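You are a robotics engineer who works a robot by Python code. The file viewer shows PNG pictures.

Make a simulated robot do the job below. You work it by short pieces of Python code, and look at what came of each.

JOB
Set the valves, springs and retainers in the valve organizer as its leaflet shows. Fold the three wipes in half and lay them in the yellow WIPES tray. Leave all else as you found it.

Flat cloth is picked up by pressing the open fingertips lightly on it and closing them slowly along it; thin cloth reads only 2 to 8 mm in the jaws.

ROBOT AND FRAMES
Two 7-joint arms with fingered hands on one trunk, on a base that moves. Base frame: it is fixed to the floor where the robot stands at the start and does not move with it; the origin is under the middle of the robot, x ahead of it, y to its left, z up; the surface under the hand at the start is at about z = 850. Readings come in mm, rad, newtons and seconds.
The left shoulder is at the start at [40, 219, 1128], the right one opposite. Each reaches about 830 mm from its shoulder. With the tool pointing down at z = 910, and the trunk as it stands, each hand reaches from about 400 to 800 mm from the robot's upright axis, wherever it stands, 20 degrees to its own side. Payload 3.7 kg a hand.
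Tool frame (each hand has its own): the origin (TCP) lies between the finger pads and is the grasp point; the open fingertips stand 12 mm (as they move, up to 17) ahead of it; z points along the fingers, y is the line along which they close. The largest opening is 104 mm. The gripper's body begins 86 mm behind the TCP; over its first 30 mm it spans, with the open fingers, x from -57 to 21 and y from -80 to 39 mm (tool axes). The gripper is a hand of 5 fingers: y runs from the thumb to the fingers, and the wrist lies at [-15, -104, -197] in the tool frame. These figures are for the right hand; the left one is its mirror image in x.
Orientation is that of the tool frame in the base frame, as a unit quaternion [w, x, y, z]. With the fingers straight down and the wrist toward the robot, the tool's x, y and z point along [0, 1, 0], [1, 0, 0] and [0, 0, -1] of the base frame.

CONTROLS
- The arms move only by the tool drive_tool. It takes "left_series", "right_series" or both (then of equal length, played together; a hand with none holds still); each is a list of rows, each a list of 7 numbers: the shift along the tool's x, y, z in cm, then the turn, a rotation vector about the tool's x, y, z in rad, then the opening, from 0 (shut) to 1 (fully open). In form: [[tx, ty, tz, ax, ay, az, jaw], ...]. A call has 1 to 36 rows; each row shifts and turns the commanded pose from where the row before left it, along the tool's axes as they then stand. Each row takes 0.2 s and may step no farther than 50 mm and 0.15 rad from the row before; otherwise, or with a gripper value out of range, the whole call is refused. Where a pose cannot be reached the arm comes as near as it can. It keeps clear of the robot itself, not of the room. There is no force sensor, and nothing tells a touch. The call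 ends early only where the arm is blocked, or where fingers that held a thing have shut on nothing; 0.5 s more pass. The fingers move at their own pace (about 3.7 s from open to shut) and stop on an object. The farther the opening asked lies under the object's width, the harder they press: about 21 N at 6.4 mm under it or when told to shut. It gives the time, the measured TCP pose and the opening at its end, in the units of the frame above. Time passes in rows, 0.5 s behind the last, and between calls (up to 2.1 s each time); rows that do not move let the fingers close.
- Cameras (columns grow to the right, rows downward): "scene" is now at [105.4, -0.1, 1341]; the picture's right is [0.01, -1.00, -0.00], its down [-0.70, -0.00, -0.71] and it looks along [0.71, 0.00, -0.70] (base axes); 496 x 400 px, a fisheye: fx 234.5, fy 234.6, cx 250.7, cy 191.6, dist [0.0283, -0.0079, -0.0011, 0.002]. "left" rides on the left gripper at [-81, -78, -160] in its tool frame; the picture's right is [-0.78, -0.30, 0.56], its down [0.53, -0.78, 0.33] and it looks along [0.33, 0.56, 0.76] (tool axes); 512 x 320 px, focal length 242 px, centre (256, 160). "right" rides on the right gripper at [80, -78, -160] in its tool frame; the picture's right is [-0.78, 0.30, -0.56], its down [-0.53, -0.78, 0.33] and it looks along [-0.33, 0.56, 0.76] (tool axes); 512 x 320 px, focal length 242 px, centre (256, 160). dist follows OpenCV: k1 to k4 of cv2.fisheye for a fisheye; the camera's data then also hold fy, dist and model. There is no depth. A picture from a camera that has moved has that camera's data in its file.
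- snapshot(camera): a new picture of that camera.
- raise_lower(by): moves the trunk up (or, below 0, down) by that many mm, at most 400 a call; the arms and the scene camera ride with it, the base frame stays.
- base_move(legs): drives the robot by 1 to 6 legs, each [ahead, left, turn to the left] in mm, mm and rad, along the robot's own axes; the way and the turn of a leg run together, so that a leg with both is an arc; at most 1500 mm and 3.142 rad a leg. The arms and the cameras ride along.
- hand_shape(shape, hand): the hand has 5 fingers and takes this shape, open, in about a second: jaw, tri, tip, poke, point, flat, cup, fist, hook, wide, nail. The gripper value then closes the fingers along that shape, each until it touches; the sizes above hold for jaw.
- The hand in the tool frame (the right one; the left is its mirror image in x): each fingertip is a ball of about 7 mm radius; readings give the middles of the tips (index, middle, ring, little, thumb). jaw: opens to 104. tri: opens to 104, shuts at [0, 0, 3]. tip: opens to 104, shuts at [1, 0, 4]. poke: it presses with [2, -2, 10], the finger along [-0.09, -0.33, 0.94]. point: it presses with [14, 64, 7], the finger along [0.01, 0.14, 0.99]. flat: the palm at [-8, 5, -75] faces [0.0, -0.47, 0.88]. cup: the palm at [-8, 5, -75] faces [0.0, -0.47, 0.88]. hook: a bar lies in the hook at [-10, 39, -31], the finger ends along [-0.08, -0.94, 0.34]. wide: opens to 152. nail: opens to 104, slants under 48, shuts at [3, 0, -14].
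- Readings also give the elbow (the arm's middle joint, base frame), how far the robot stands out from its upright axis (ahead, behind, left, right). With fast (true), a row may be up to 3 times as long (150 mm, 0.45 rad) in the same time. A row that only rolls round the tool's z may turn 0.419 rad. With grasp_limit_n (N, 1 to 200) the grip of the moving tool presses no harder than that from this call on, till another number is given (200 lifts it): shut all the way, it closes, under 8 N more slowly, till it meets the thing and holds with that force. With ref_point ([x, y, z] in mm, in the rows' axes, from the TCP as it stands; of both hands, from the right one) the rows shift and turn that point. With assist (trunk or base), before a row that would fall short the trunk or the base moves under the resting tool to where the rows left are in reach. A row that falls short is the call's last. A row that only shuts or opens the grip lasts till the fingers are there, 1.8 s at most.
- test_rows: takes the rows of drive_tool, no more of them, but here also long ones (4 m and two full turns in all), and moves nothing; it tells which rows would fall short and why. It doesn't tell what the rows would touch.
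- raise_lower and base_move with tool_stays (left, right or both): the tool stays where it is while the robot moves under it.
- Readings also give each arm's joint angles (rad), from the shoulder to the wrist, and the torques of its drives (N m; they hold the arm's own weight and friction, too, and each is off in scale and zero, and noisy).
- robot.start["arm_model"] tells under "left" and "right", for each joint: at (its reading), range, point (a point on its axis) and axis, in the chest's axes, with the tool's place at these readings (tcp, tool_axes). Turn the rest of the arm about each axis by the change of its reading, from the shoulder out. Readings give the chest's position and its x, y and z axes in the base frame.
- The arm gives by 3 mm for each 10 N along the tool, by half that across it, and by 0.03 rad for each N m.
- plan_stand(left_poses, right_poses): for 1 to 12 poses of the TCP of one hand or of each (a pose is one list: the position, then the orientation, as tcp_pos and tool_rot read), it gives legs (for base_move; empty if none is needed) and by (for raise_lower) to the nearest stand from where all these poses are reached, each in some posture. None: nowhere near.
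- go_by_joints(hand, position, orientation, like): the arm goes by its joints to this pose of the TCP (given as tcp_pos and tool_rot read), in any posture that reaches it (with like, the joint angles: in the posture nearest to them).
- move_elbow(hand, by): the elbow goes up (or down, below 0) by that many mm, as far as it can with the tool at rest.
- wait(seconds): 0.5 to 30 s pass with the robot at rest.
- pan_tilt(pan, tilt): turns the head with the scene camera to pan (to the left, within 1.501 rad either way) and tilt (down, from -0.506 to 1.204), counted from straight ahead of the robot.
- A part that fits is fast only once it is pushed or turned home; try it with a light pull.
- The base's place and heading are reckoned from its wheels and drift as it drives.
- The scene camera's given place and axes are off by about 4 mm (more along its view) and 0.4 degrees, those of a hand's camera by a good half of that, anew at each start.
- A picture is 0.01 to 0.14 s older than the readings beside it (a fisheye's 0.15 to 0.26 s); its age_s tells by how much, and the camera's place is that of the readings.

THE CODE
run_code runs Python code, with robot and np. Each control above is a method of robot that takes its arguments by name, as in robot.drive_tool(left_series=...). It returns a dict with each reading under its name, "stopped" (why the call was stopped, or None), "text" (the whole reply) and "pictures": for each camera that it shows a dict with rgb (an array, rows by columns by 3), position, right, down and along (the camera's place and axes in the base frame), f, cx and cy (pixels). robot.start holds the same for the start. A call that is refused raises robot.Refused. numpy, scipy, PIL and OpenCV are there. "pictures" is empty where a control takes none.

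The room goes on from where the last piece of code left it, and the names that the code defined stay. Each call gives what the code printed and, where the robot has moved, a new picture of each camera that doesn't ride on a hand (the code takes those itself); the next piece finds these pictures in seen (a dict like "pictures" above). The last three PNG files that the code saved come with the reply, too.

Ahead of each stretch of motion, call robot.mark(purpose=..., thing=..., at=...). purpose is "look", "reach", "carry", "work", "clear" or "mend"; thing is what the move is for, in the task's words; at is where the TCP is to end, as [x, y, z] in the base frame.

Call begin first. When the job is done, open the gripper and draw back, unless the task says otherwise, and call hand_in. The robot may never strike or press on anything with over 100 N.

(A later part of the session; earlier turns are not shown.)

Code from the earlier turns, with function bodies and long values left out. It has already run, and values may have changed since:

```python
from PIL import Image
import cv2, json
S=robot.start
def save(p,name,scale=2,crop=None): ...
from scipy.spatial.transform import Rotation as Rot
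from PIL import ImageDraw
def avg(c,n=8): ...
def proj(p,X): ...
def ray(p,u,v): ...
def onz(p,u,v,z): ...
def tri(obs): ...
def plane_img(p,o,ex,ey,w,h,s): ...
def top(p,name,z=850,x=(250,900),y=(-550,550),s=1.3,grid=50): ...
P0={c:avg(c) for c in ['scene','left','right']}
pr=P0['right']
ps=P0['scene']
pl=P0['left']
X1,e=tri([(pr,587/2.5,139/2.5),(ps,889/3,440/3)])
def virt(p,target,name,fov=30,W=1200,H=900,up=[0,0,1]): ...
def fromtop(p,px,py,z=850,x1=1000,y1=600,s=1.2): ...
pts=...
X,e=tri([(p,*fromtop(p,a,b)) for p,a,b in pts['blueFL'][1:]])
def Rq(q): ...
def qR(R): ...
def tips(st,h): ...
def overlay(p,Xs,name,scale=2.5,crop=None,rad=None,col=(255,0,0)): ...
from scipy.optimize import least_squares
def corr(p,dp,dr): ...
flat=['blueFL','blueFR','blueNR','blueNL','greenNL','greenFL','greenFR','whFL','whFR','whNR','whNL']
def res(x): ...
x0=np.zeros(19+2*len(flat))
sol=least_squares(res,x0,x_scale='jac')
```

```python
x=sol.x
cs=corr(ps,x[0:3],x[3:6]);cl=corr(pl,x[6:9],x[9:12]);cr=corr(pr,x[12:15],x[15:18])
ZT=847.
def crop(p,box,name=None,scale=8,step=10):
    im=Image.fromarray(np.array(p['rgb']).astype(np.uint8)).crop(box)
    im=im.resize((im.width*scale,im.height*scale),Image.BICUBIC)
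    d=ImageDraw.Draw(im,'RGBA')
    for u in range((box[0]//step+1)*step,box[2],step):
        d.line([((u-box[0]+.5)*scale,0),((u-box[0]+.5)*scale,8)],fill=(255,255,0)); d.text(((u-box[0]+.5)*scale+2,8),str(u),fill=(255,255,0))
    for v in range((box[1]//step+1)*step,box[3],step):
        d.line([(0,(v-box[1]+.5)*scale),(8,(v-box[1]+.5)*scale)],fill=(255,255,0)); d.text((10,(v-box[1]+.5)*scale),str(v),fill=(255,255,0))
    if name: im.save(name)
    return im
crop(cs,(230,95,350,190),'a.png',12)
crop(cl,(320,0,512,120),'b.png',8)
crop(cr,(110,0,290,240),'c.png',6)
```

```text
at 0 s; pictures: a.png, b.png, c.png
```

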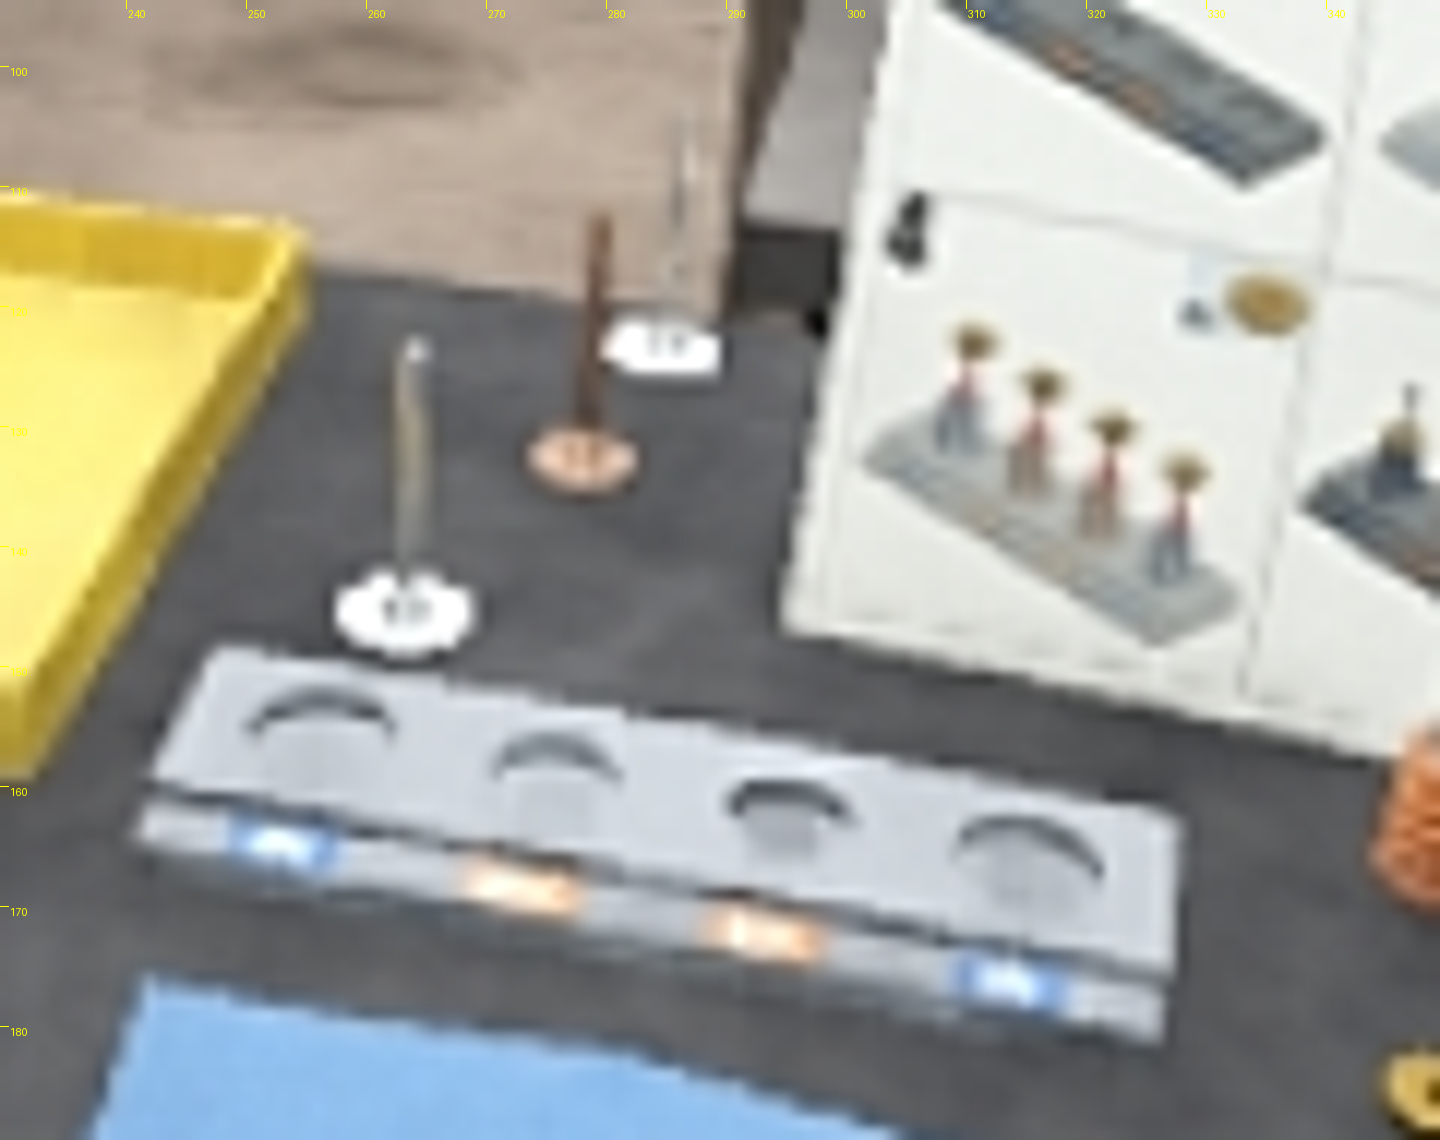

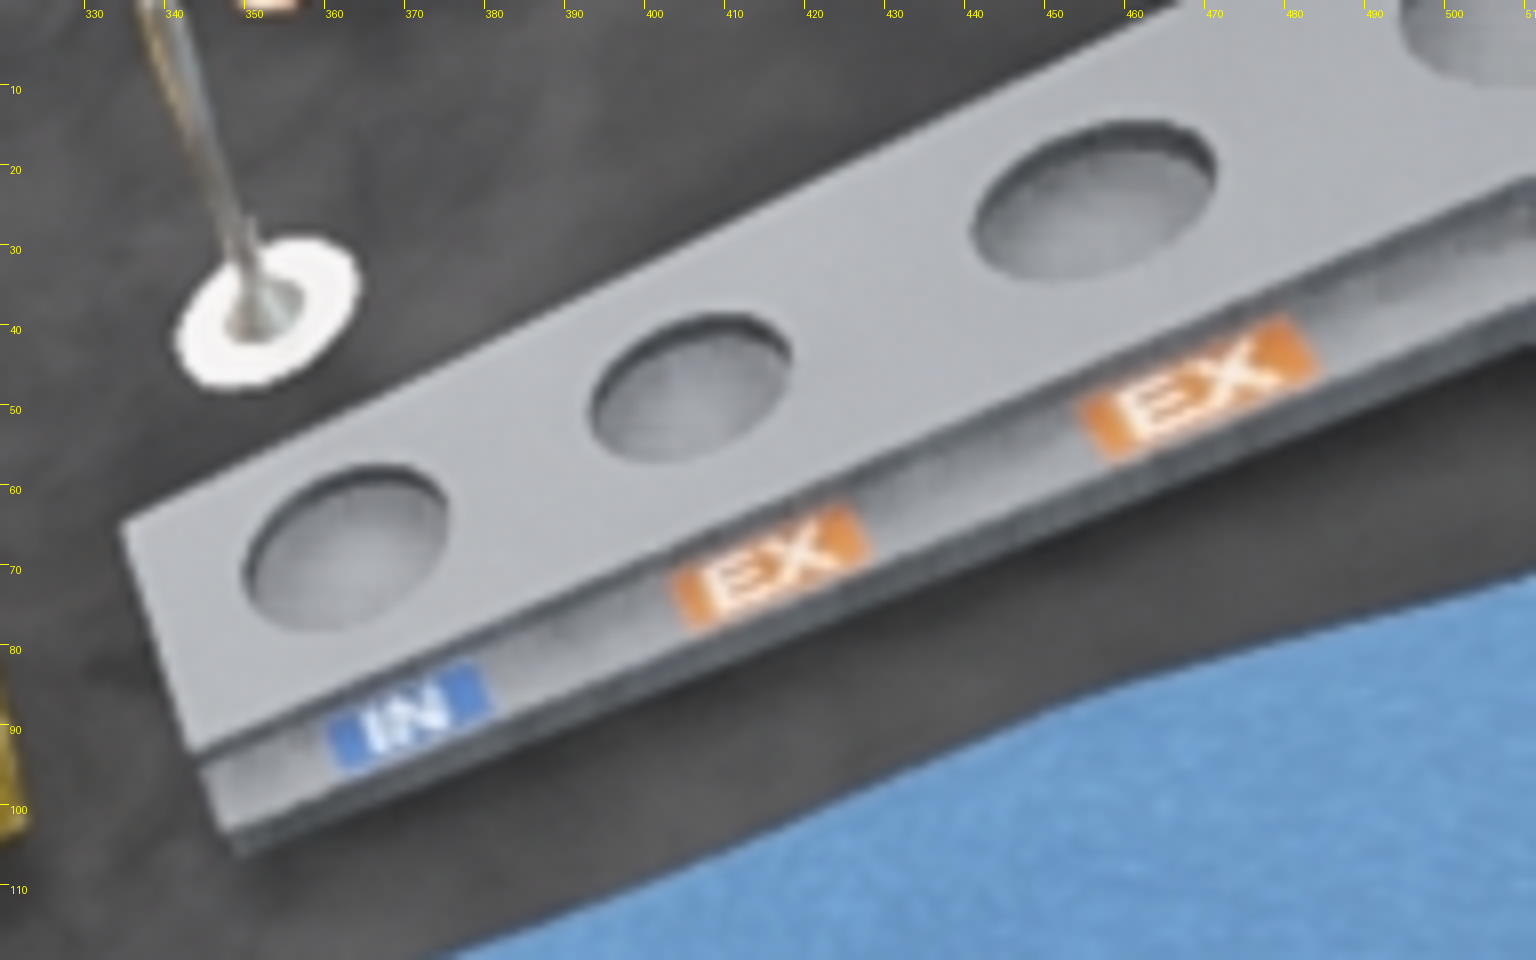

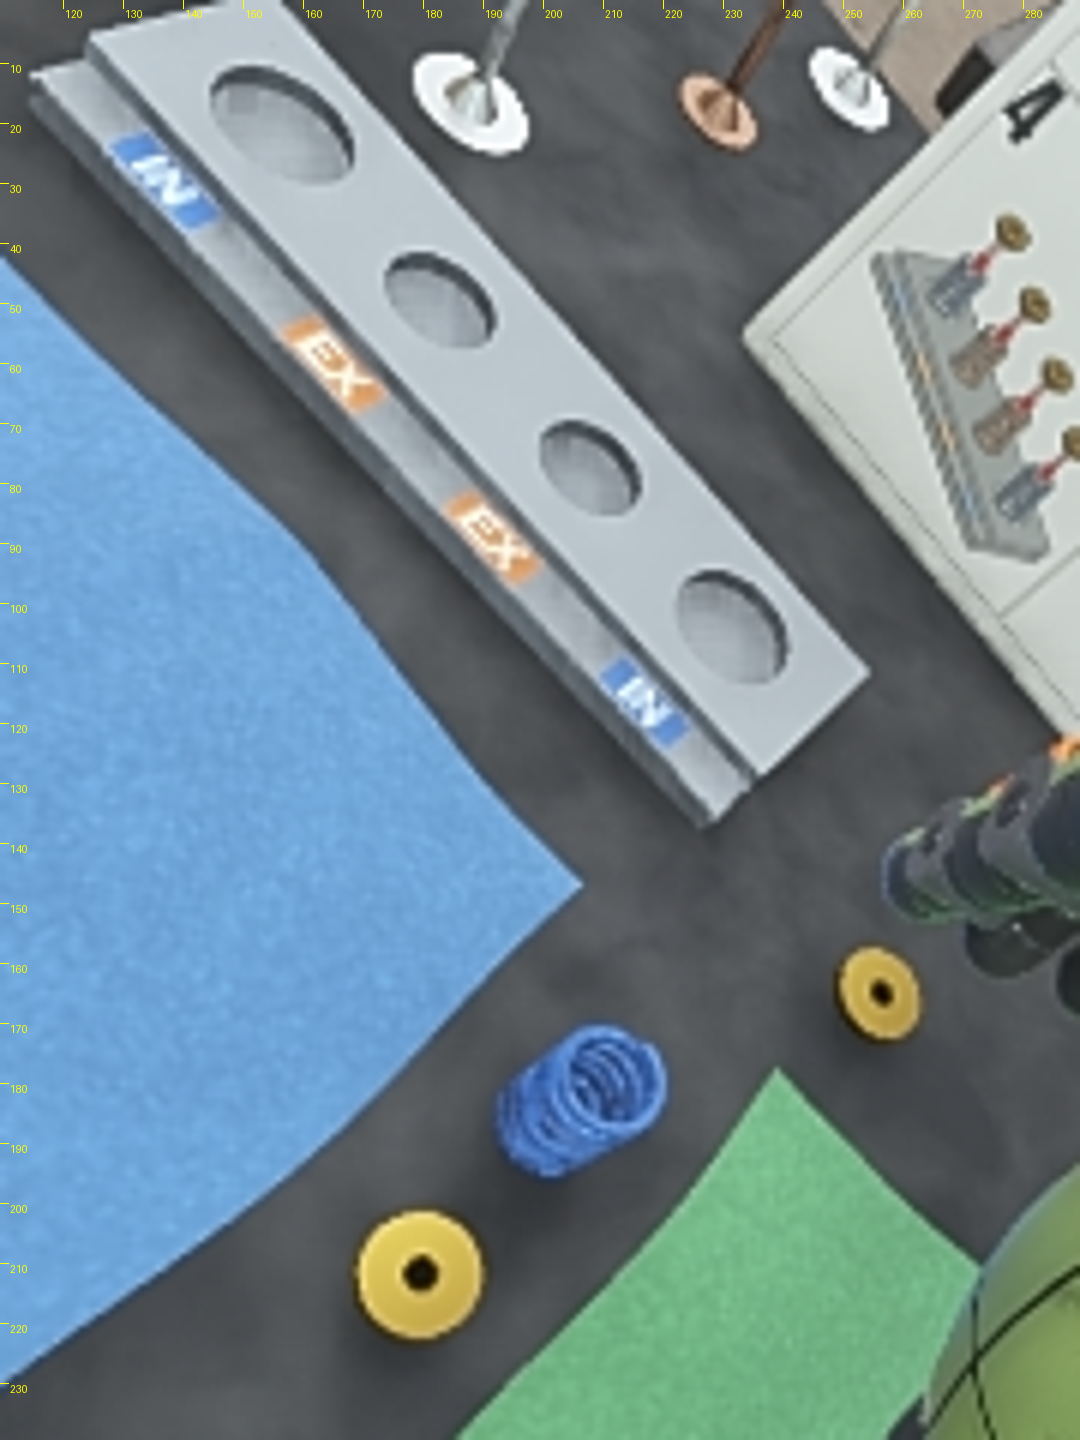

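```python
def S_(a,b): return (cs,230+a/12-.5,95+b/12-.5)
def L_(a,b): return (cl,320+a/8-.5,b/8-.5)
def R_(a,b): return (cr,110+a/6-.5,b/6-.5)
for k,o in {
'p1':[L_(346,548),R_(282,124)],'p2':[L_(691,388),R_(440,300)],'p3':[L_(1094,200),R_(590,467)],
'orgFL':[L_(121,523),S_(215,645)],'orgNL':[L_(192,754),R_(88,34),S_(150,778)],'orgFR':[R_(871,673),S_(1185,815)],
'lipNL':[L_(224,832),R_(29,75)],'botNL':[L_(240,858),R_(29,100)],
'S1':[L_(268,313),R_(471,104),S_(405,612)],'C2':[R_(718,112),S_(583,460)],'S3':[R_(849,88),S_(662,346)],
}.items():
    X,e=tri(o);print(k,X.round(1),e)
print('S3',onz(*S_(662,346),850),onz(*R_(849,88),850)); print('C2',onz(*S_(583,460),850),onz(*R_(718,112),850))
def height(p,uv,xy):
    zs=np.arange(840,1100,.25); q=proj(p,np.c_[np.full_like(zs,xy[0]),np.full_like(zs,xy[1]),zs]); d=np.linalg.norm(q-uv,axis=1); return zs[d.argmin()],d.min()
S1=onz(*S_(405,612),850);print(S1,height(cs,S_(415,348)[1:],S1))
C2=onz(*S_(583,460),850);print(height(cs,S_(600,217)[1:],C2))
C1=onz(cl,890/2.5-.5,542/2.5-.5,850);print('C1',C1,height(cl,(844/2.5-.5,513/2.5-.5),C1), tri([(cl,844/2.5-.5,513/2.5-.5),(cs,140+321/5-.5,90+460/5-.5)]))
top(cl,'a.png',z=864,x=(660,880),y=(-250,60),s=4,grid=10)
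top(cr,'b.png',z=864,x=(660,880),y=(-270,40),s=4,grid=10)
top(cs,'c.png',z=847,x=(250,1150),y=(-650,550),s=1.15,grid=50)
```

```text
p1 [753.7 -14.7 866.4] [0.1, 0.1]
p2 [735.5 -79.2 866.4] [0.1, 0.1]
p3 [ 717.9 -143.5  865.9] [0.1, 0.1]
orgFL [800.9  16.5 864.4] [0.9, 0.9]
orgNL [733.   34.4 865.4] [0.7, 0.7, 0.1]
orgFR [ 717.7 -257.2  869.3] [0.5, 0.5]
lipNL [715.2  38.6 857.4] [0.3, 0.3]
botNL [714.3  38.1 848.7] [0.8, 0.8]
S1 [844.1 -41.7 847.4] [0.4, 0.1, 0.5]
C2 [ 947.9 -106.4  843. ] [0.6, 0.6]
S3 [1028.6 -142.9  844.7] [0.0, 0.0]
S3 [1018.6155 -141.3758  850.    ] [1019.1758 -142.932   850.    ]
C2 [ 934.8388 -104.9642  850.    ] [ 937.9987 -106.9736  850.    ]
[839.8214 -41.0033 850.    ] (np.float64(943.5), np.float64(0.05989672028668625))
(np.float64(942.0), np.float64(0.08575912344860917))
C1 [541.4369 124.1819 850.    ] (np.float64(940.75), np.float64(0.04036305868878078)) (array([541.8379, 124.1681, 939.5983]), [0.2, 0.2])
at 0 s; pictures: a.png, b.png, c.png
```

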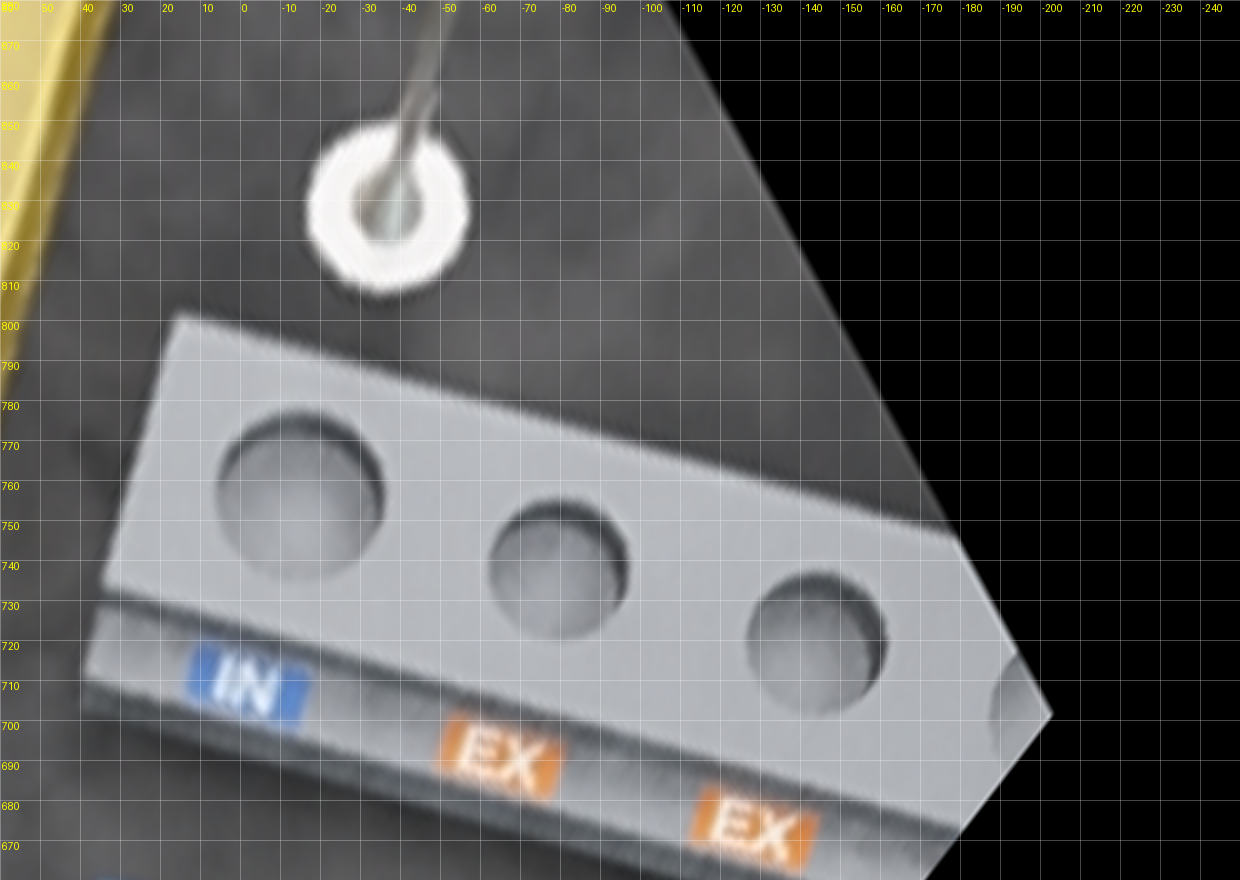

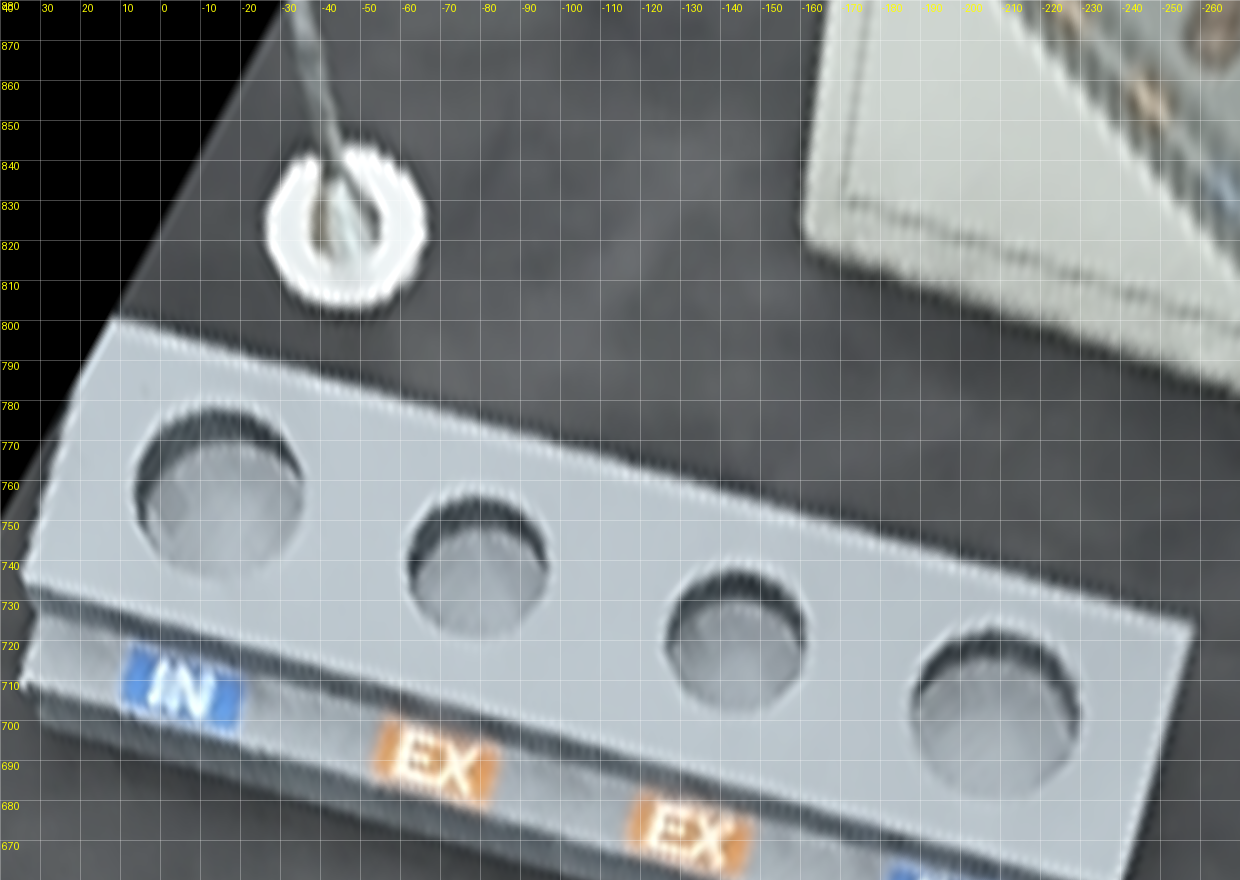

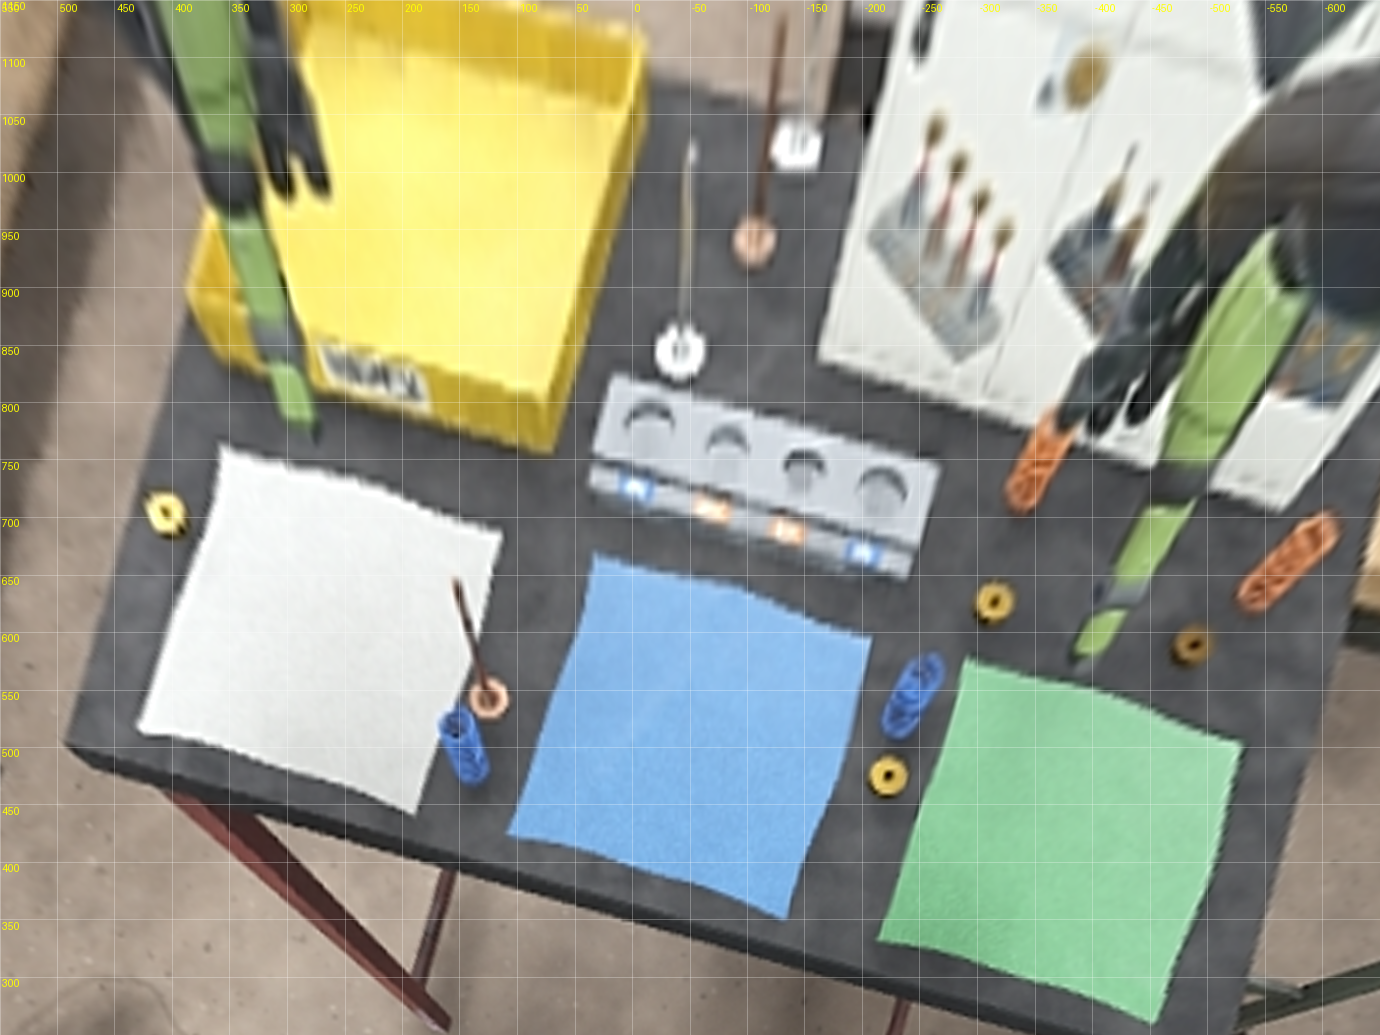

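```python
TH=np.radians(-16.3)
U=np.array([np.cos(TH),np.sin(TH),0]);V=np.array([-np.sin(TH),np.cos(TH),0])
def uv(X): return np.array([np.dot(X[:2],U[:2]),np.dot(X[:2],V[:2])])
def xy(u,v,z=0): return U*u+V*v+np.array([0,0,z])
def Rz(a): return Rot.from_rotvec([0,0,a]).as_matrix()
RD=np.array([[0,1,0],[1,0,0],[0,0,-1.]])
def Rtool(yaw,pitch=0,roll=0):
    # yaw (deg) of tool y about base z; pitch: fingers tilt toward tool +y; roll: fingers tilt toward tool +x
    return Rz(np.radians(yaw))@RD@Rot.from_rotvec([-np.radians(pitch),0,0]).as_matrix()@Rot.from_rotvec([0,np.radians(roll),0]).as_matrix()
AM=S['arm_model']
def fk(h,q,full=False):
    m=AM[h]; R=np.eye(3); t=np.zeros(3); P=[]
    for i in range(7):
        a=np.array(m['axis'][i]);a/=np.linalg.norm(a); p=np.array(m['point'][i])
        P.append(R@p+t)
        Ri=Rot.from_rotvec(a*(q[i]-m['at'][i])).as_matrix()
        t=t+R@(p-Ri@p); R=R@Ri
    T=np.array(m['tool_axes']).T
    if full: return R@np.array(m['tcp'])+t,R@T,np.array(P)
    return R@np.array(m['tcp'])+t,R@T
def ik(h,X,R,stand,q0=None,cz=1127.2):
    Rb=Rz(stand[2]); Xc=Rb.T@(np.array(X)-[stand[0],stand[1],cz]); Rc=Rb.T@R
    m=AM[h]; lo,hi=np.array(m['range']).T; q0=np.array(m['at'] if q0 is None else q0)
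    def f(q):
        p,Rr=fk(h,q); return np.r_[p-Xc,200*Rot.from_matrix(Rc.T@Rr).as_rotvec(),0.5*(q-q0)]
    s=least_squares(f,np.clip(q0,lo+.06,hi-.06),bounds=(lo+.05,hi-.05))
    return s.x,np.linalg.norm(s.fun[:6])
for h in ['left','right']:
    p,R,P=fk(h,AM[h]['at'],True); print(h,np.linalg.norm(np.diff(P,axis=0),axis=1), R.T@(P[5]-p),R.T@(P[6]-p))
obj=dict(S1=[841,-41],C2=[939,-106],S3=[1021,-142],C1=[541.5,124.2],p1=[754,-14.7],p2=[736,-79.2],p3=[718,-143.7],p4=[700,-208.3])
for k,v in obj.items(): print(k,uv(np.array(v)).round(0))
for yaw in [-16,-35,-55]:
    print(yaw,robot.plan_stand(left_poses=[[1021,-142,925]+qR(Rtool(yaw))])['text'])
print('leaflet',uv(onz(cs,889/3,440/3,847)),uv(onz(cs,1207/3,516/3,847)), tri([(cs,1258/3,274/3),(cr,1176/2.5,291/2.5)]))
print('edge',uv(onz(cs,288/3,641/3,847)),uv(onz(cs,1349/3,885/3,847)))
```

```text
left [ 68.6     95.0921 222.972   95.807  199.1473  55.0031] [  14.9986 -104.4071 -197.2454] [  15.0668  -71.3201 -153.3046]
right [ 68.5001  95.1871 222.9707  95.8051 199.1259  54.9605] [ -14.9765 -104.4092 -197.2699] [ -15.0165  -71.3623 -153.3533]
S1 [819. 197.]
C2 [931. 162.]
S3 [1020.  150.]
C1 [485. 271.]
p1 [728. 198.]
p2 [729. 131.]
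p3 [729.  64.]
p4 [730.  -3.]
-16 legs: [[225.0, -150.0, 0.0], [0.0, 0.0, -1.047]]
by: 0.0
-35 legs: [[300.0, 75.0, 0.0], [0.0, 0.0, -1.047]]
by: 0.0
-55 legs: [[300.0, 0.0, 0.0], [0.0, 0.0, -1.047]]
by: 100.0
leaflet [853.0154  75.7589] [ 837.2436 -348.1759] (array([ 924.2636, -686.2401, 1099.7135]), [3.7, 3.7])
edge [342.6686 607.281 ] [ 356.3463 -430.8758]
at 0 s; pictures: scene
```

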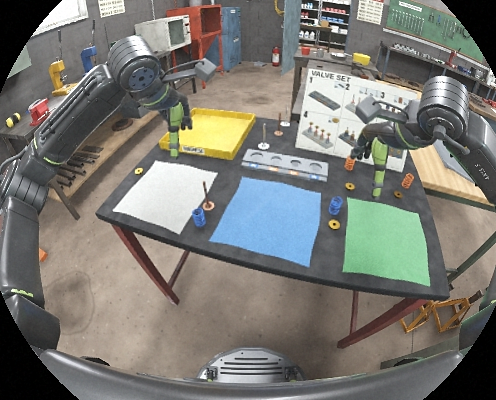

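```python
for nm,(a,b) in dict(legL=(532,912),legR=(1020,1042)).items(): print(nm,uv(onz(cs,a/3,b/3,0)))
# leaflet top-left under constraint v const
d=ray(cs,925/3,207/3);o=cs['position']
for vv in [70,76,85]:
    t=(vv-o@V)/(d@V);X=o+t*d;print(vv,uv(X),X[2])
for t in np.arange(900,1100,25):
    X=o+t*d; print(t,uv(X).round(0),X[2].round(0),np.linalg.norm(X-xy(853,76,847)).round(0))
d=ray(cr,1176/2.5,291/2.5);o=cr['position']
for t in np.arange(650,800,25):
    X=o+t*d; print('R',t,uv(X).round(0),X[2].round(0),np.linalg.norm(X-xy(837,-348,847)).round(0))
for z in [150,250,350,450]: print('base',z,onz(cs,752/3,1043/3,z).round(0),onz(cs,592/3,1135/3,z).round(0))
for a,b in [(130,1050),(400,1120),(750,1150),(1100,1120),(1380,1060)]: print('chest sil at z850',onz(cs,a/3,b/3,850).round(0))
for u0,v0,phi in [(170,0,-30),(160,30,-40),(150,60,-45),(150,60,-55)]:
    st=[*xy(u0,v0)[:2],TH+np.radians(phi)]
    for yaw in [-16,-26,-36]:
        q,e=ik('left',[1021,-142,925],Rtool(yaw),st); print(u0,v0,phi,yaw,q.round(2),round(e,1))
crop(cs,(90,190,470,400),'a.png',4,20)
```

```text
legL [369.2457 563.2014]
legR [ 371.823  -394.9149]
70 [891.5778  70.    ] 1137.4927098875032
76 [1008.5393   76.    ] 1107.723895035021
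85 [1183.9815   85.    ] 1063.0706727562974
900 [972.  74.] 1117.0 295.0
925 [996.  75.] 1111.0 300.0
950 [1020.   77.] 1105.0 307.0
975 [1044.   78.] 1099.0 316.0
1000 [1069.   79.] 1092.0 327.0
1025 [1093.   80.] 1086.0 339.0
1050 [1117.   82.] 1080.0 352.0
1075 [1141.   83.] 1074.0 367.0
R 650 [ 957. -337.] 1119.0 297.0
R 675 [ 978. -348.] 1115.0 303.0
R 700 [1000. -360.] 1111.0 310.0
R 725 [1022. -371.] 1107.0 320.0
R 750 [1044. -383.] 1103.0 331.0
R 775 [1066. -394.] 1099.0 344.0
base 150 [259.   4. 150.] [ 94. 246. 150.]
base 250 [246.   4. 250.] [ 95. 225. 250.]
base 350 [233.   3. 350.] [ 96. 205. 350.]
base 450 [220.   3. 450.] [ 96. 184. 450.]
chest sil at z850 [ 68. 487. 850.]
chest sil at z850 [ 88. 232. 850.]
chest sil at z850 [ 96.   2. 850.]
chest sil at z850 [  91. -226.  850.]
chest sil at z850 [  64. -486.  850.]
170 0 -30 -16 [ 1.45  0.72 -1.14  0.46  1.04 -1.02  0.28] 0.0
170 0 -30 -26 [ 1.46  0.7  -1.06  0.37  1.14 -1.   -0.02] 0.0
170 0 -30 -36 [ 1.51  0.62 -0.96  0.13  1.23 -0.98 -0.4 ] 2.5
160 30 -40 -16 [ 1.37  1.   -1.13  0.72  1.04 -1.07  0.43] 0.0
160 30 -40 -26 [ 1.36  1.01 -1.07  0.67  1.15 -1.04  0.17] 0.0
160 30 -40 -36 [ 1.36  0.98 -0.99  0.56  1.25 -1.04 -0.14] 0.0
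150 60 -45 -16 [ 1.36  1.08 -1.14  0.73  1.04 -1.07  0.47] 0.0
150 60 -45 -26 [ 1.34  1.08 -1.08  0.69  1.15 -1.04  0.21] 0.0
150 60 -45 -36 [ 1.33  1.06 -1.    0.6   1.25 -1.03 -0.08] 0.0
150 60 -55 -16 [ 1.29  1.41 -1.22  0.93  1.17 -1.03  0.55] 0.0
150 60 -55 -26 [ 1.27  1.42 -1.2   0.88  1.32 -0.98  0.29] 0.0
150 60 -55 -36 [ 1.23  1.41 -1.13  0.81  1.46 -0.96 -0.  ] 0.0
at 0 s; pictures: a.png
```

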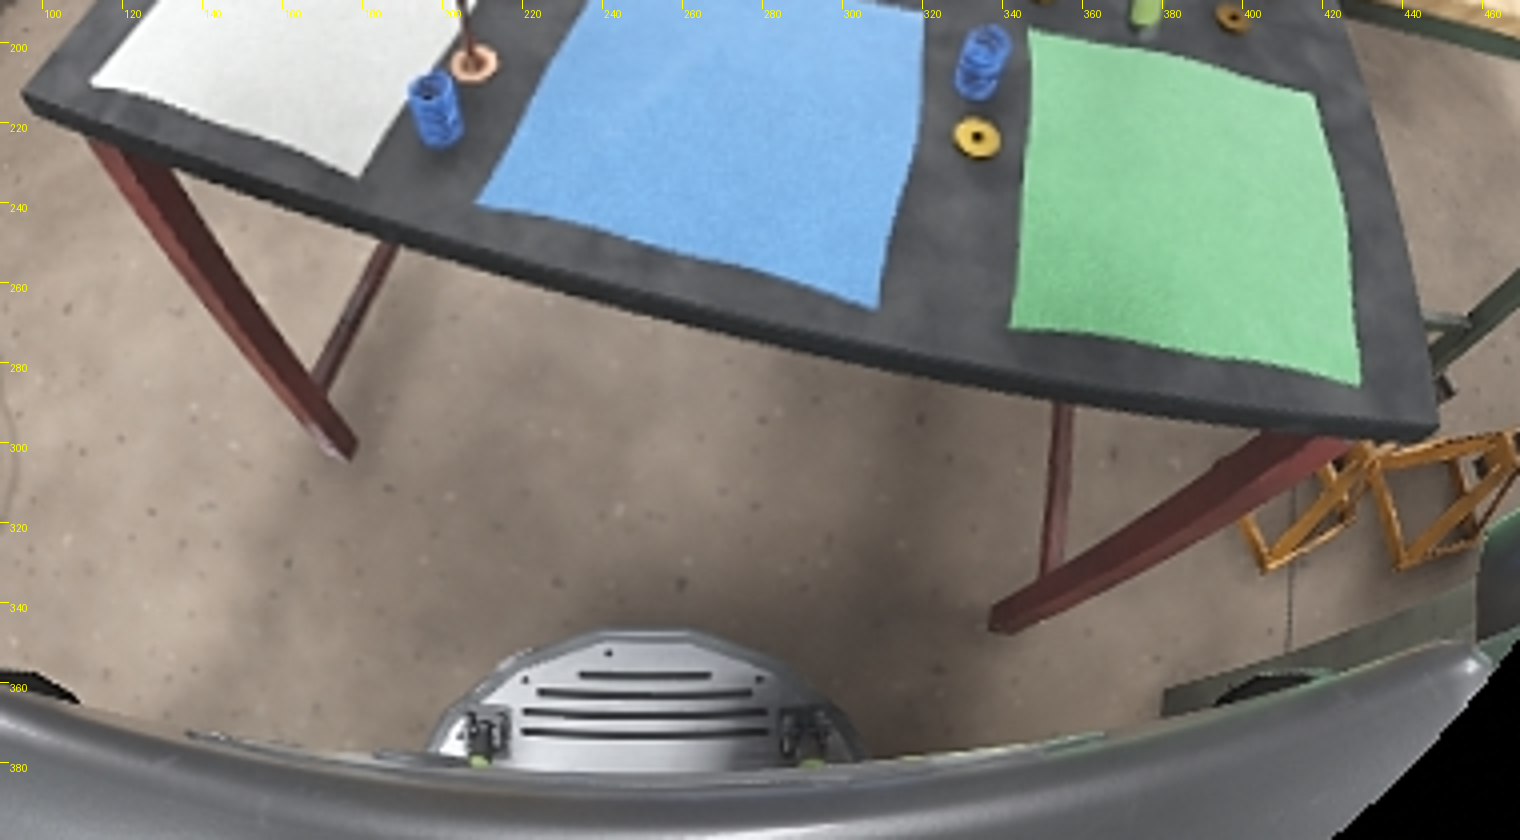

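```python
from scipy.spatial.transform import Slerp
ST=dict(S)
CMD={h:[np.array(S[h+'_tcp_pos'],float),Rq(S[h+'_tool_rot']),1.0] for h in ['left','right']}
def upd(r):
    for k,v in r.items():
        if k not in('pictures','text'): ST[k]=v
    if r.get('stopped'): print('STOPPED',r['stopped'])
    return r
def meas(h): return np.array(ST[h+'_tcp_pos'],float),Rq(ST[h+'_tool_rot'])
def sync(h):
    CMD[h][0],CMD[h][1]=meas(h)
def rep(h):
    p,R=meas(h); print(h,'t',ST['clock'],'pos',p,'err',(p-CMD[h][0]).round(1),'rot err',Rot.from_matrix(R@CMD[h][1].T).as_rotvec().round(3),'w',ST[h+'_width'])
def path(h,wps,step=40,rstep=0.13,n=None,blend=30):
    # wps: list of (pos,R or None,jaw or None); returns absolute samples along a corner-rounded, eased path
    P=[CMD[h][0]];Rs=[CMD[h][1]];J=[CMD[h][2]]
    for w in wps:
        P.append(np.array(w[0],float));Rs.append(Rs[-1] if len(w)<2 or w[1] is None else w[1]);J.append(J[-1] if len(w)<3 or w[2] is None else w[2])
    P=np.array(P);RR=Rot.from_matrix(np.array(Rs))
    L=np.array([max(np.linalg.norm(P[i+1]-P[i]),(RR[i].inv()*RR[i+1]).magnitude()/rstep*step,1e-3) for i in range(len(P)-1)])
    s=np.r_[0,np.cumsum(L)]
    if n is None: n=max(1,int(np.ceil(s[-1]/step+ (1.0 if s[-1]>step*0.5 else 0))))
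    w=np.ones(n)
    if n>=3: w[0]=.55;w[-1]=.45
    t=np.cumsum(w)/w.sum()*s[-1]; t[-1]=s[-1]
    def pos(x):
        for i in range(1,len(P)-1):
            b=min(blend,L[i-1]/2,L[i]/2)
            if abs(x-s[i])<b:
                a=(x-s[i]+b)/(2*b);A=P[i]+(P[i-1]-P[i])*b/L[i-1];B=P[i]+(P[i+1]-P[i])*b/L[i]
                return (1-a)**2*A+2*a*(1-a)*P[i]+a*a*B
        return np.array([np.interp(x,s,P[:,k]) for k in range(3)])
    sl=Slerp(s,RR)
    return [(pos(x),sl(min(x,s[-1])).as_matrix(),float(np.interp(x,s,J))) for x in t]
def rows(h,samples):
    p,R=CMD[h][0],CMD[h][1];out=[]
    for q,Rn,j in samples:
        out.append([*(R.T@(q-p)/10),*Rot.from_matrix(R.T@Rn).as_rotvec(),float(np.clip(j,0,1))]);p,R=q,Rn
    return [[float(a) for a in r] for r in out]
def play(smp,test=False,**kw):
    n=max(len(s) for s in smp.values())
    for h in smp: smp[h]=list(smp[h])+[smp[h][-1]]*(n-len(smp[h]))
    a={h+'_series':rows(h,s) for h,s in smp.items()}
    if test: print(robot.test_rows(**a)['text']); return
    r=upd(robot.drive_tool(**a,**kw))
    for h,s in smp.items():
        CMD[h]=[np.array(s[-1][0]),s[-1][1],s[-1][2]]; rep(h)
        if r.get('stopped'): sync(h)
    return r
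def go(h,wps,step=40,n=None,test=False,blend=30,**kw): return play({h:path(h,wps,step=step,n=n,blend=blend)},test=test,**kw)
def grip(h,j,n=1,**kw): return play({h:[(CMD[h][0],CMD[h][1],j)]*n},**kw)
robot.mark(purpose='reach',thing='copper exhaust valve near the white wipe',at=[541,124,922])
r=upd(robot.hand_shape(shape='tri',hand='left'));print(r['left_fingertips'],r['left_width'])
smp=path('left',[([541,124,972],Rtool(-16),0.38)],step=25)
smp=[(a,b,0.38) for a,b,c in smp]
r=play({'left':smp}); print(r['text'])
A1=avg('left',4);overlay(A1,tips(ST,'left'),'a.png',rad=7)
```

```text
[[-8.4, 57.9, 2.8], [9.7, 58.7, 4.3], [25.3, -8.5, -50.0], [37.6, -9.2, -55.8], [0.4, -58.1, 1.9]] 102.0
left t 3.4 pos [540.  125.1 973. ] err [-1.   1.1  1. ] rot err [ 0.002  0.001 -0.   ] w 40.2
clock: 3.4
left_tcp_pos: [540.0, 125.1, 973.0]
left_tool_rot: [-0.001, 0.799, 0.602, 0.0]
left_width: 40.2
left_shape: tri
left_fingertips: [[-8.7, 27.4, 4.2], [7.9, 25.5, 2.9], [25.4, -6.7, -54.7], [35.9, -8.3, -61.6], [-0.4, -27.5, 3.2]]
left_joint angles: [1.365, 0.684, -1.154, 1.817, 1.025, -1.421, 0.766]
left_joint torques: [14.3, 1.17, 7.19, 0.52, -0.3, 0.49, 0.03]
left_elbow: [294.1, 406.1, 1083.1]
right_tcp_pos: [436.7, -223.4, 1056.2]
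right_tool_rot: [-0.005, 0.707, 0.707, -0.002]
right_width: 103.6
right_shape: jaw
right_fingertips: [[5.7, 57.6, 2.7], [-10.7, 59.0, 4.8], [-27.5, 58.2, 0.3], [-43.1, 56.4, -19.1], [-0.5, -59.0, 1.8]]
right_joint angles: [1.552, 1.025, -1.058, 2.176, -1.874, 1.695, -2.094]
right_joint torques: [10.94, -0.12, 5.67, -0.51, -0.64, -0.4, -0.05]
right_elbow: [219.9, -481.0, 1134.0]
left joints allow a turn about the tool's z of: [2.269, -2.618]
trunk travel left (down, up): [-365.0, 107.0]
robot x, y, heading: [4.1, 1.3, 0.001]
stands out: [600.0, 360.0, 480.0, 560.0]
chest position: [2.1, -0.5, 1127.2]
chest axes: [[1.0, 0.0, -0.002], [0.0, 1.0, 0.0005], [0.002, -0.0005, 1.0]]
head pan, tilt: [0.005, 0.775]
at 3 s; pictures: scene, a.png
```

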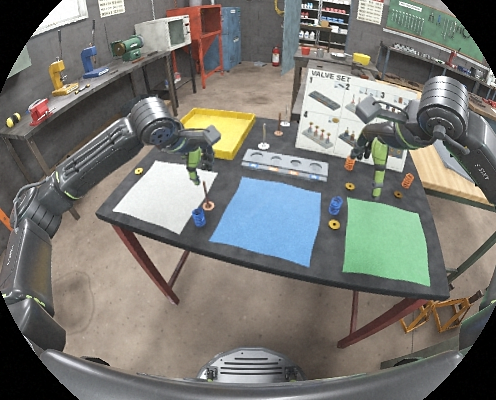

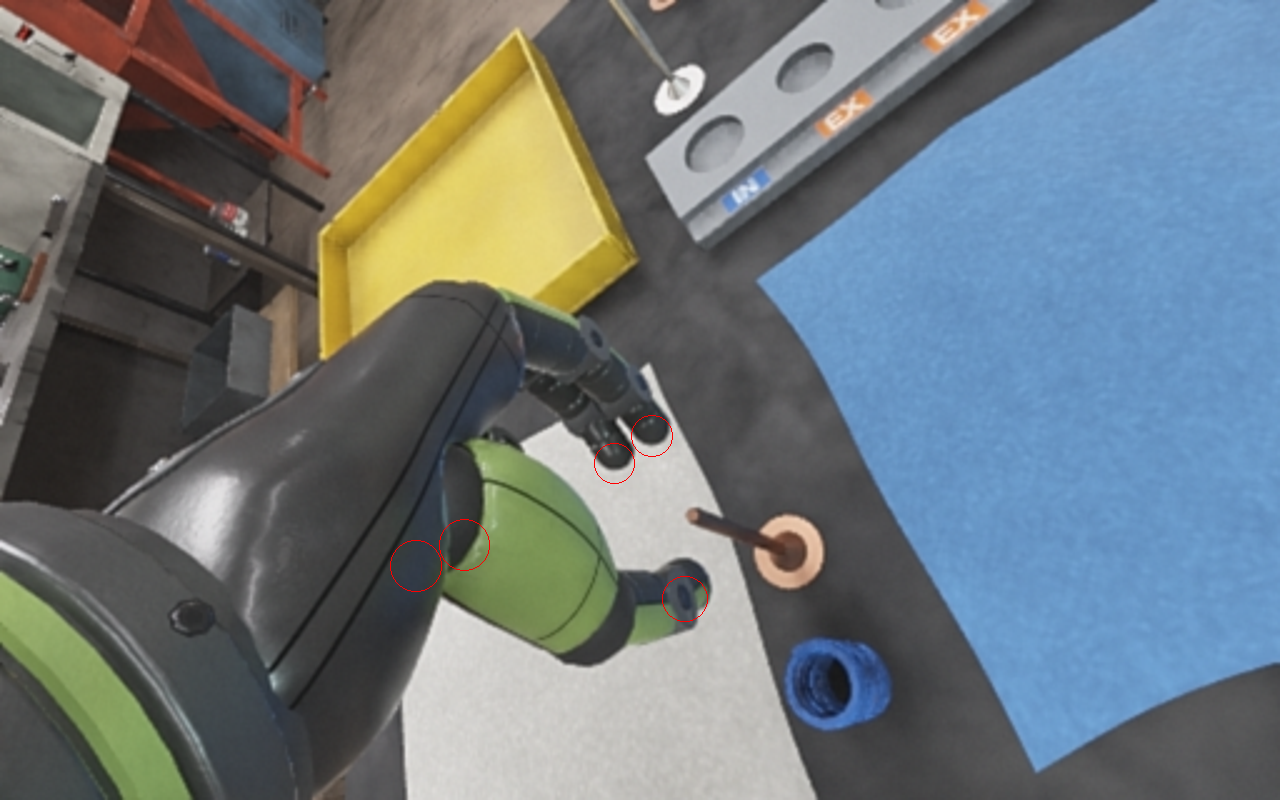

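```python
from scipy.ndimage import map_coordinates, gaussian_filter1d
def chan(p,kind):
    a=np.array(p['rgb']).astype(float)
    if kind=='gray': return a.mean(2)
    if kind=='r': return a[...,0]
    if kind=='rb': return a[...,0]-a[...,2]
    if kind=='br': return a[...,2]-a[...,0]
    if kind=='yel': return (a[...,0]+a[...,1])/2-a[...,2]
def circ(p,c,z,r,kind='gray',sign=-1,win=3,fixr=False,ang=None,minc=3,it=3):
    # sign -1: brighter inside ; +1: brighter outside
    I=chan(p,kind); c=np.array(c[:2],float)
    th=np.radians(np.arange(0,360,4.)) if ang is None else np.radians(np.concatenate([np.arange(a,b,3.) for a,b in ang]))
    D=np.c_[np.cos(th),np.sin(th)]
    for k in range(it):
        w=win if k==0 else min(win,2.0)
        rr=np.arange(r-w-1,r+w+1,0.1)
        X=np.concatenate([c+D[:,None,:]*rr[None,:,None],np.full((len(th),len(rr),1),z)],-1)
        q=proj(p,X); v=map_coordinates(I,[q[...,1],q[...,0]],order=3,mode='nearest')
        g=gaussian_filter1d(v,4,axis=1,order=1)*10*sign
        g[:,:10]=-1e9;g[:,-10:]=-1e9
        i=g.argmax(1);m=g.max(1); ok=(m>minc)&(i>10)&(i<len(rr)-11)
        E=(c+D*rr[i][:,None])[ok]
        f=lambda x: np.linalg.norm(E-x[:2],axis=1)-(r if fixr else x[2])
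        s=least_squares(f,[*c,r],loss='cauchy',f_scale=0.2); c=s.x[:2]
        if not fixr: r=s.x[2]
    inl=np.abs(s.fun)<0.4
    return dict(c=c,z=z,r=r,n=int(inl.sum()),N=len(th),rms=float(np.sqrt(np.mean(s.fun[inl]**2))),E=E[inl])
def pc(f,nm=''): print(nm,'c',f['c'].round(2),'z',f['z'],'d',round(2*f['r'],2),'n',f['n'],'/',f['N'],'rms',round(f['rms'],2))
def show(p,fs,name,half=35,s=12,ctr=None):
    c=fs[0]['c'] if ctr is None else ctr;z=fs[0]['z']
    im=top(p,None,z=z,x=(c[0]-half,c[0]+half),y=(c[1]-half,c[1]+half),s=s,grid=10);d=ImageDraw.Draw(im)
    for f in fs:
        for E,col,rad in [(f['c']+f['r']*np.c_[np.cos(np.arange(0,6.28,.05)),np.sin(np.arange(0,6.28,.05))],(255,0,0),.7),(f['E'],(0,255,0),1.5)]:
            for e in E:
                X=onz(p,*proj(p,[*e,f['z']]),z); a=(c[1]+half-X[1])*s;b=(c[0]+half-X[0])*s; d.ellipse([a-rad,b-rad,a+rad,b+rad],fill=col)
    if name: im.save(name)
    return im
g=onz(A1,789/2.5-.5,552/2.5-.5,850)
f1=circ(A1,g,850,16.5,'r');pc(f1)
f0=circ(pl,[545,124],850,16.5,'r');pc(f0)
print(tri([(A1,*proj(A1,[*f1['c'],850])),(pl,*proj(pl,[*f0['c'],850]))]))
print(height(A1,(692/2.5-.5,514/2.5-.5),f1['c']))
show(A1,[f1],'a.png')
overlay(A1,tips(ST,'left'),'b.png',rad=7,scale=10,crop=(220,150,340,260))
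```

```text
c [546.   122.61] z 850 d 34.27 n 86 / 90 rms 0.12
 c [545.07 123.5 ] z 850 d 34.12 n 86 / 90 rms 0.14
(array([544.4206, 122.4463, 853.6579]), [0.6, 0.6])
(np.float64(943.0), np.float64(0.27304870335805964))
at 3 s; pictures: a.png, b.png
```

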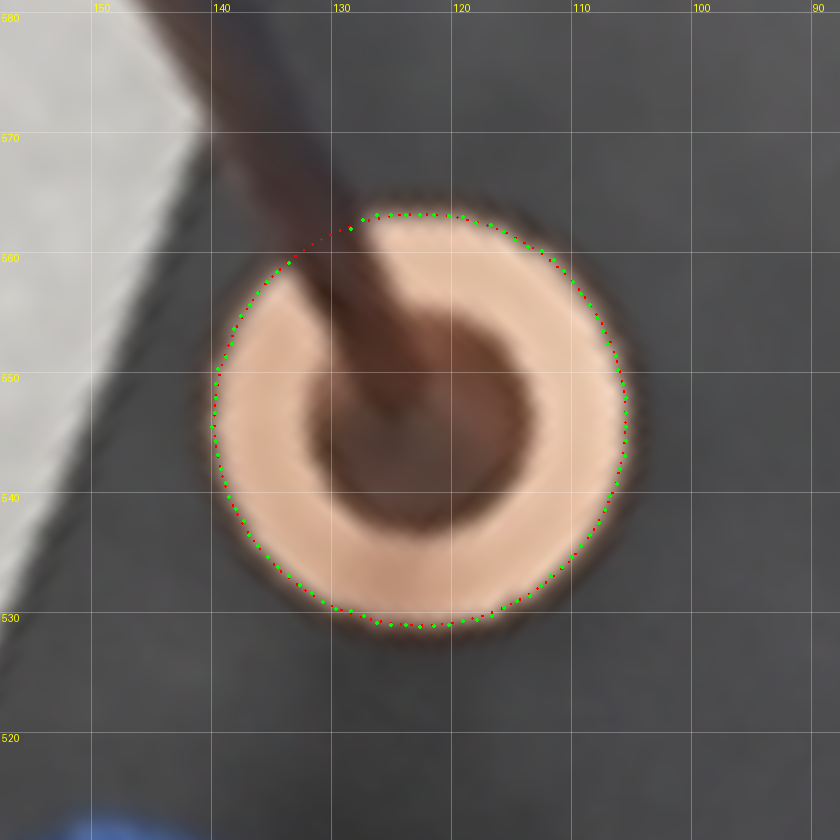

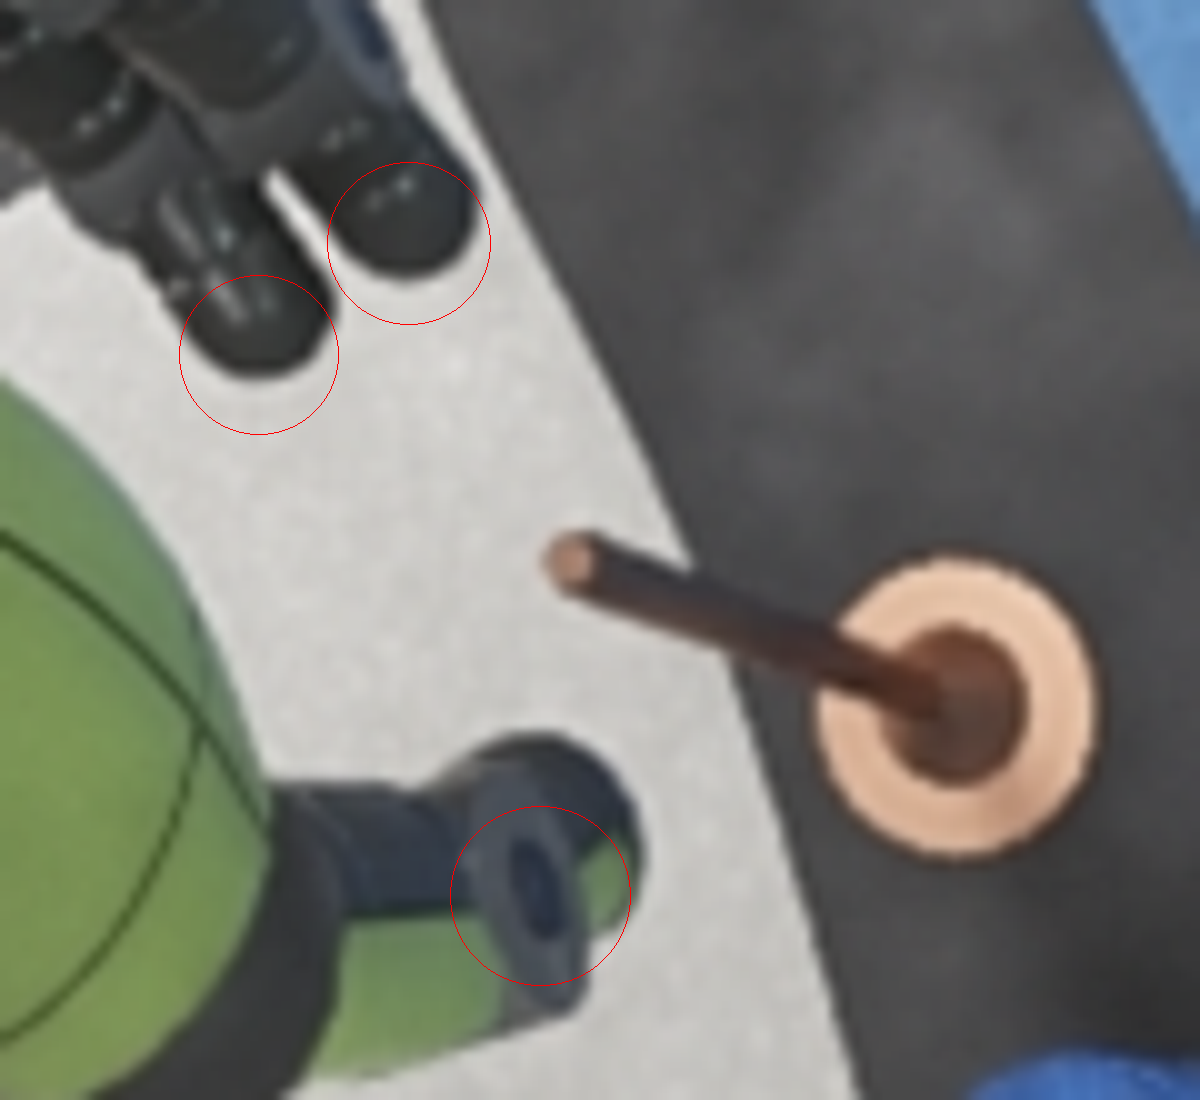

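```python
CAMC={'left':dict(dp=3.1*np.array([0.53,-0.78,0.33]),dr=np.zeros(3)),'right':dict(dp=np.zeros(3),dr=np.zeros(3))}
LOG=[]
def look(h,n=4,tag=''):
    p=avg(h,n); pos,R=meas(h); p['tcp']=pos;p['R']=R;p['h']=h;p['tips']=np.array(ST[h+'_fingertips']);p['tag']=tag;p['w']=ST[h+'_width']
    LOG.append(p); return cc(p)
def cc(p):
    return corr(p,p['R']@CAMC[p['h']]['dp'],p['R']@CAMC[p['h']]['dr'])
A1.update(tcp=meas('left')[0],R=meas('left')[1],h='left',tips=np.array(ST['left_fingertips']),tag='C1 hover');LOG.append(A1)
go('left',[([544,124,922],None,0.25)],step=20)
A2=look('left',tag='C1 around')
f2=circ(A2,[544,124.5],850,17,'r');pc(f2)
a1=cc(A1);f1=circ(a1,[544,124.5],850,17,'r');pc(f1)
print(tri([(a1,*proj(a1,[*f1['c'],850])),(A2,*proj(A2,[*f2['c'],850]))]))
print(ST['left_fingertips'])
overlay(A2,tips(ST,'left'),'b.png',rad=7,scale=10,crop=(220,150,340,260))
```

```text
left t 4.6 pos [542.9 125.7 923.1] err [-1.1  1.7  1.1] rot err [0.002 0.001 0.003] w 25.6
 c [543.6  124.38] z 850 d 34.06 n 85 / 90 rms 0.11
 c [543.76 124.65] z 850 d 34.13 n 86 / 90 rms 0.12
(array([545.094 , 125.2738, 846.4775]), [0.1, 0.1])
[[-8.5, 20.7, 3.9], [8.9, 20.7, 4.3], [25.4, -6.7, -54.7], [37.2, -7.8, -61.5], [0.4, -20.1, 3.3]]
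at 5 s; pictures: scene, b.png
```

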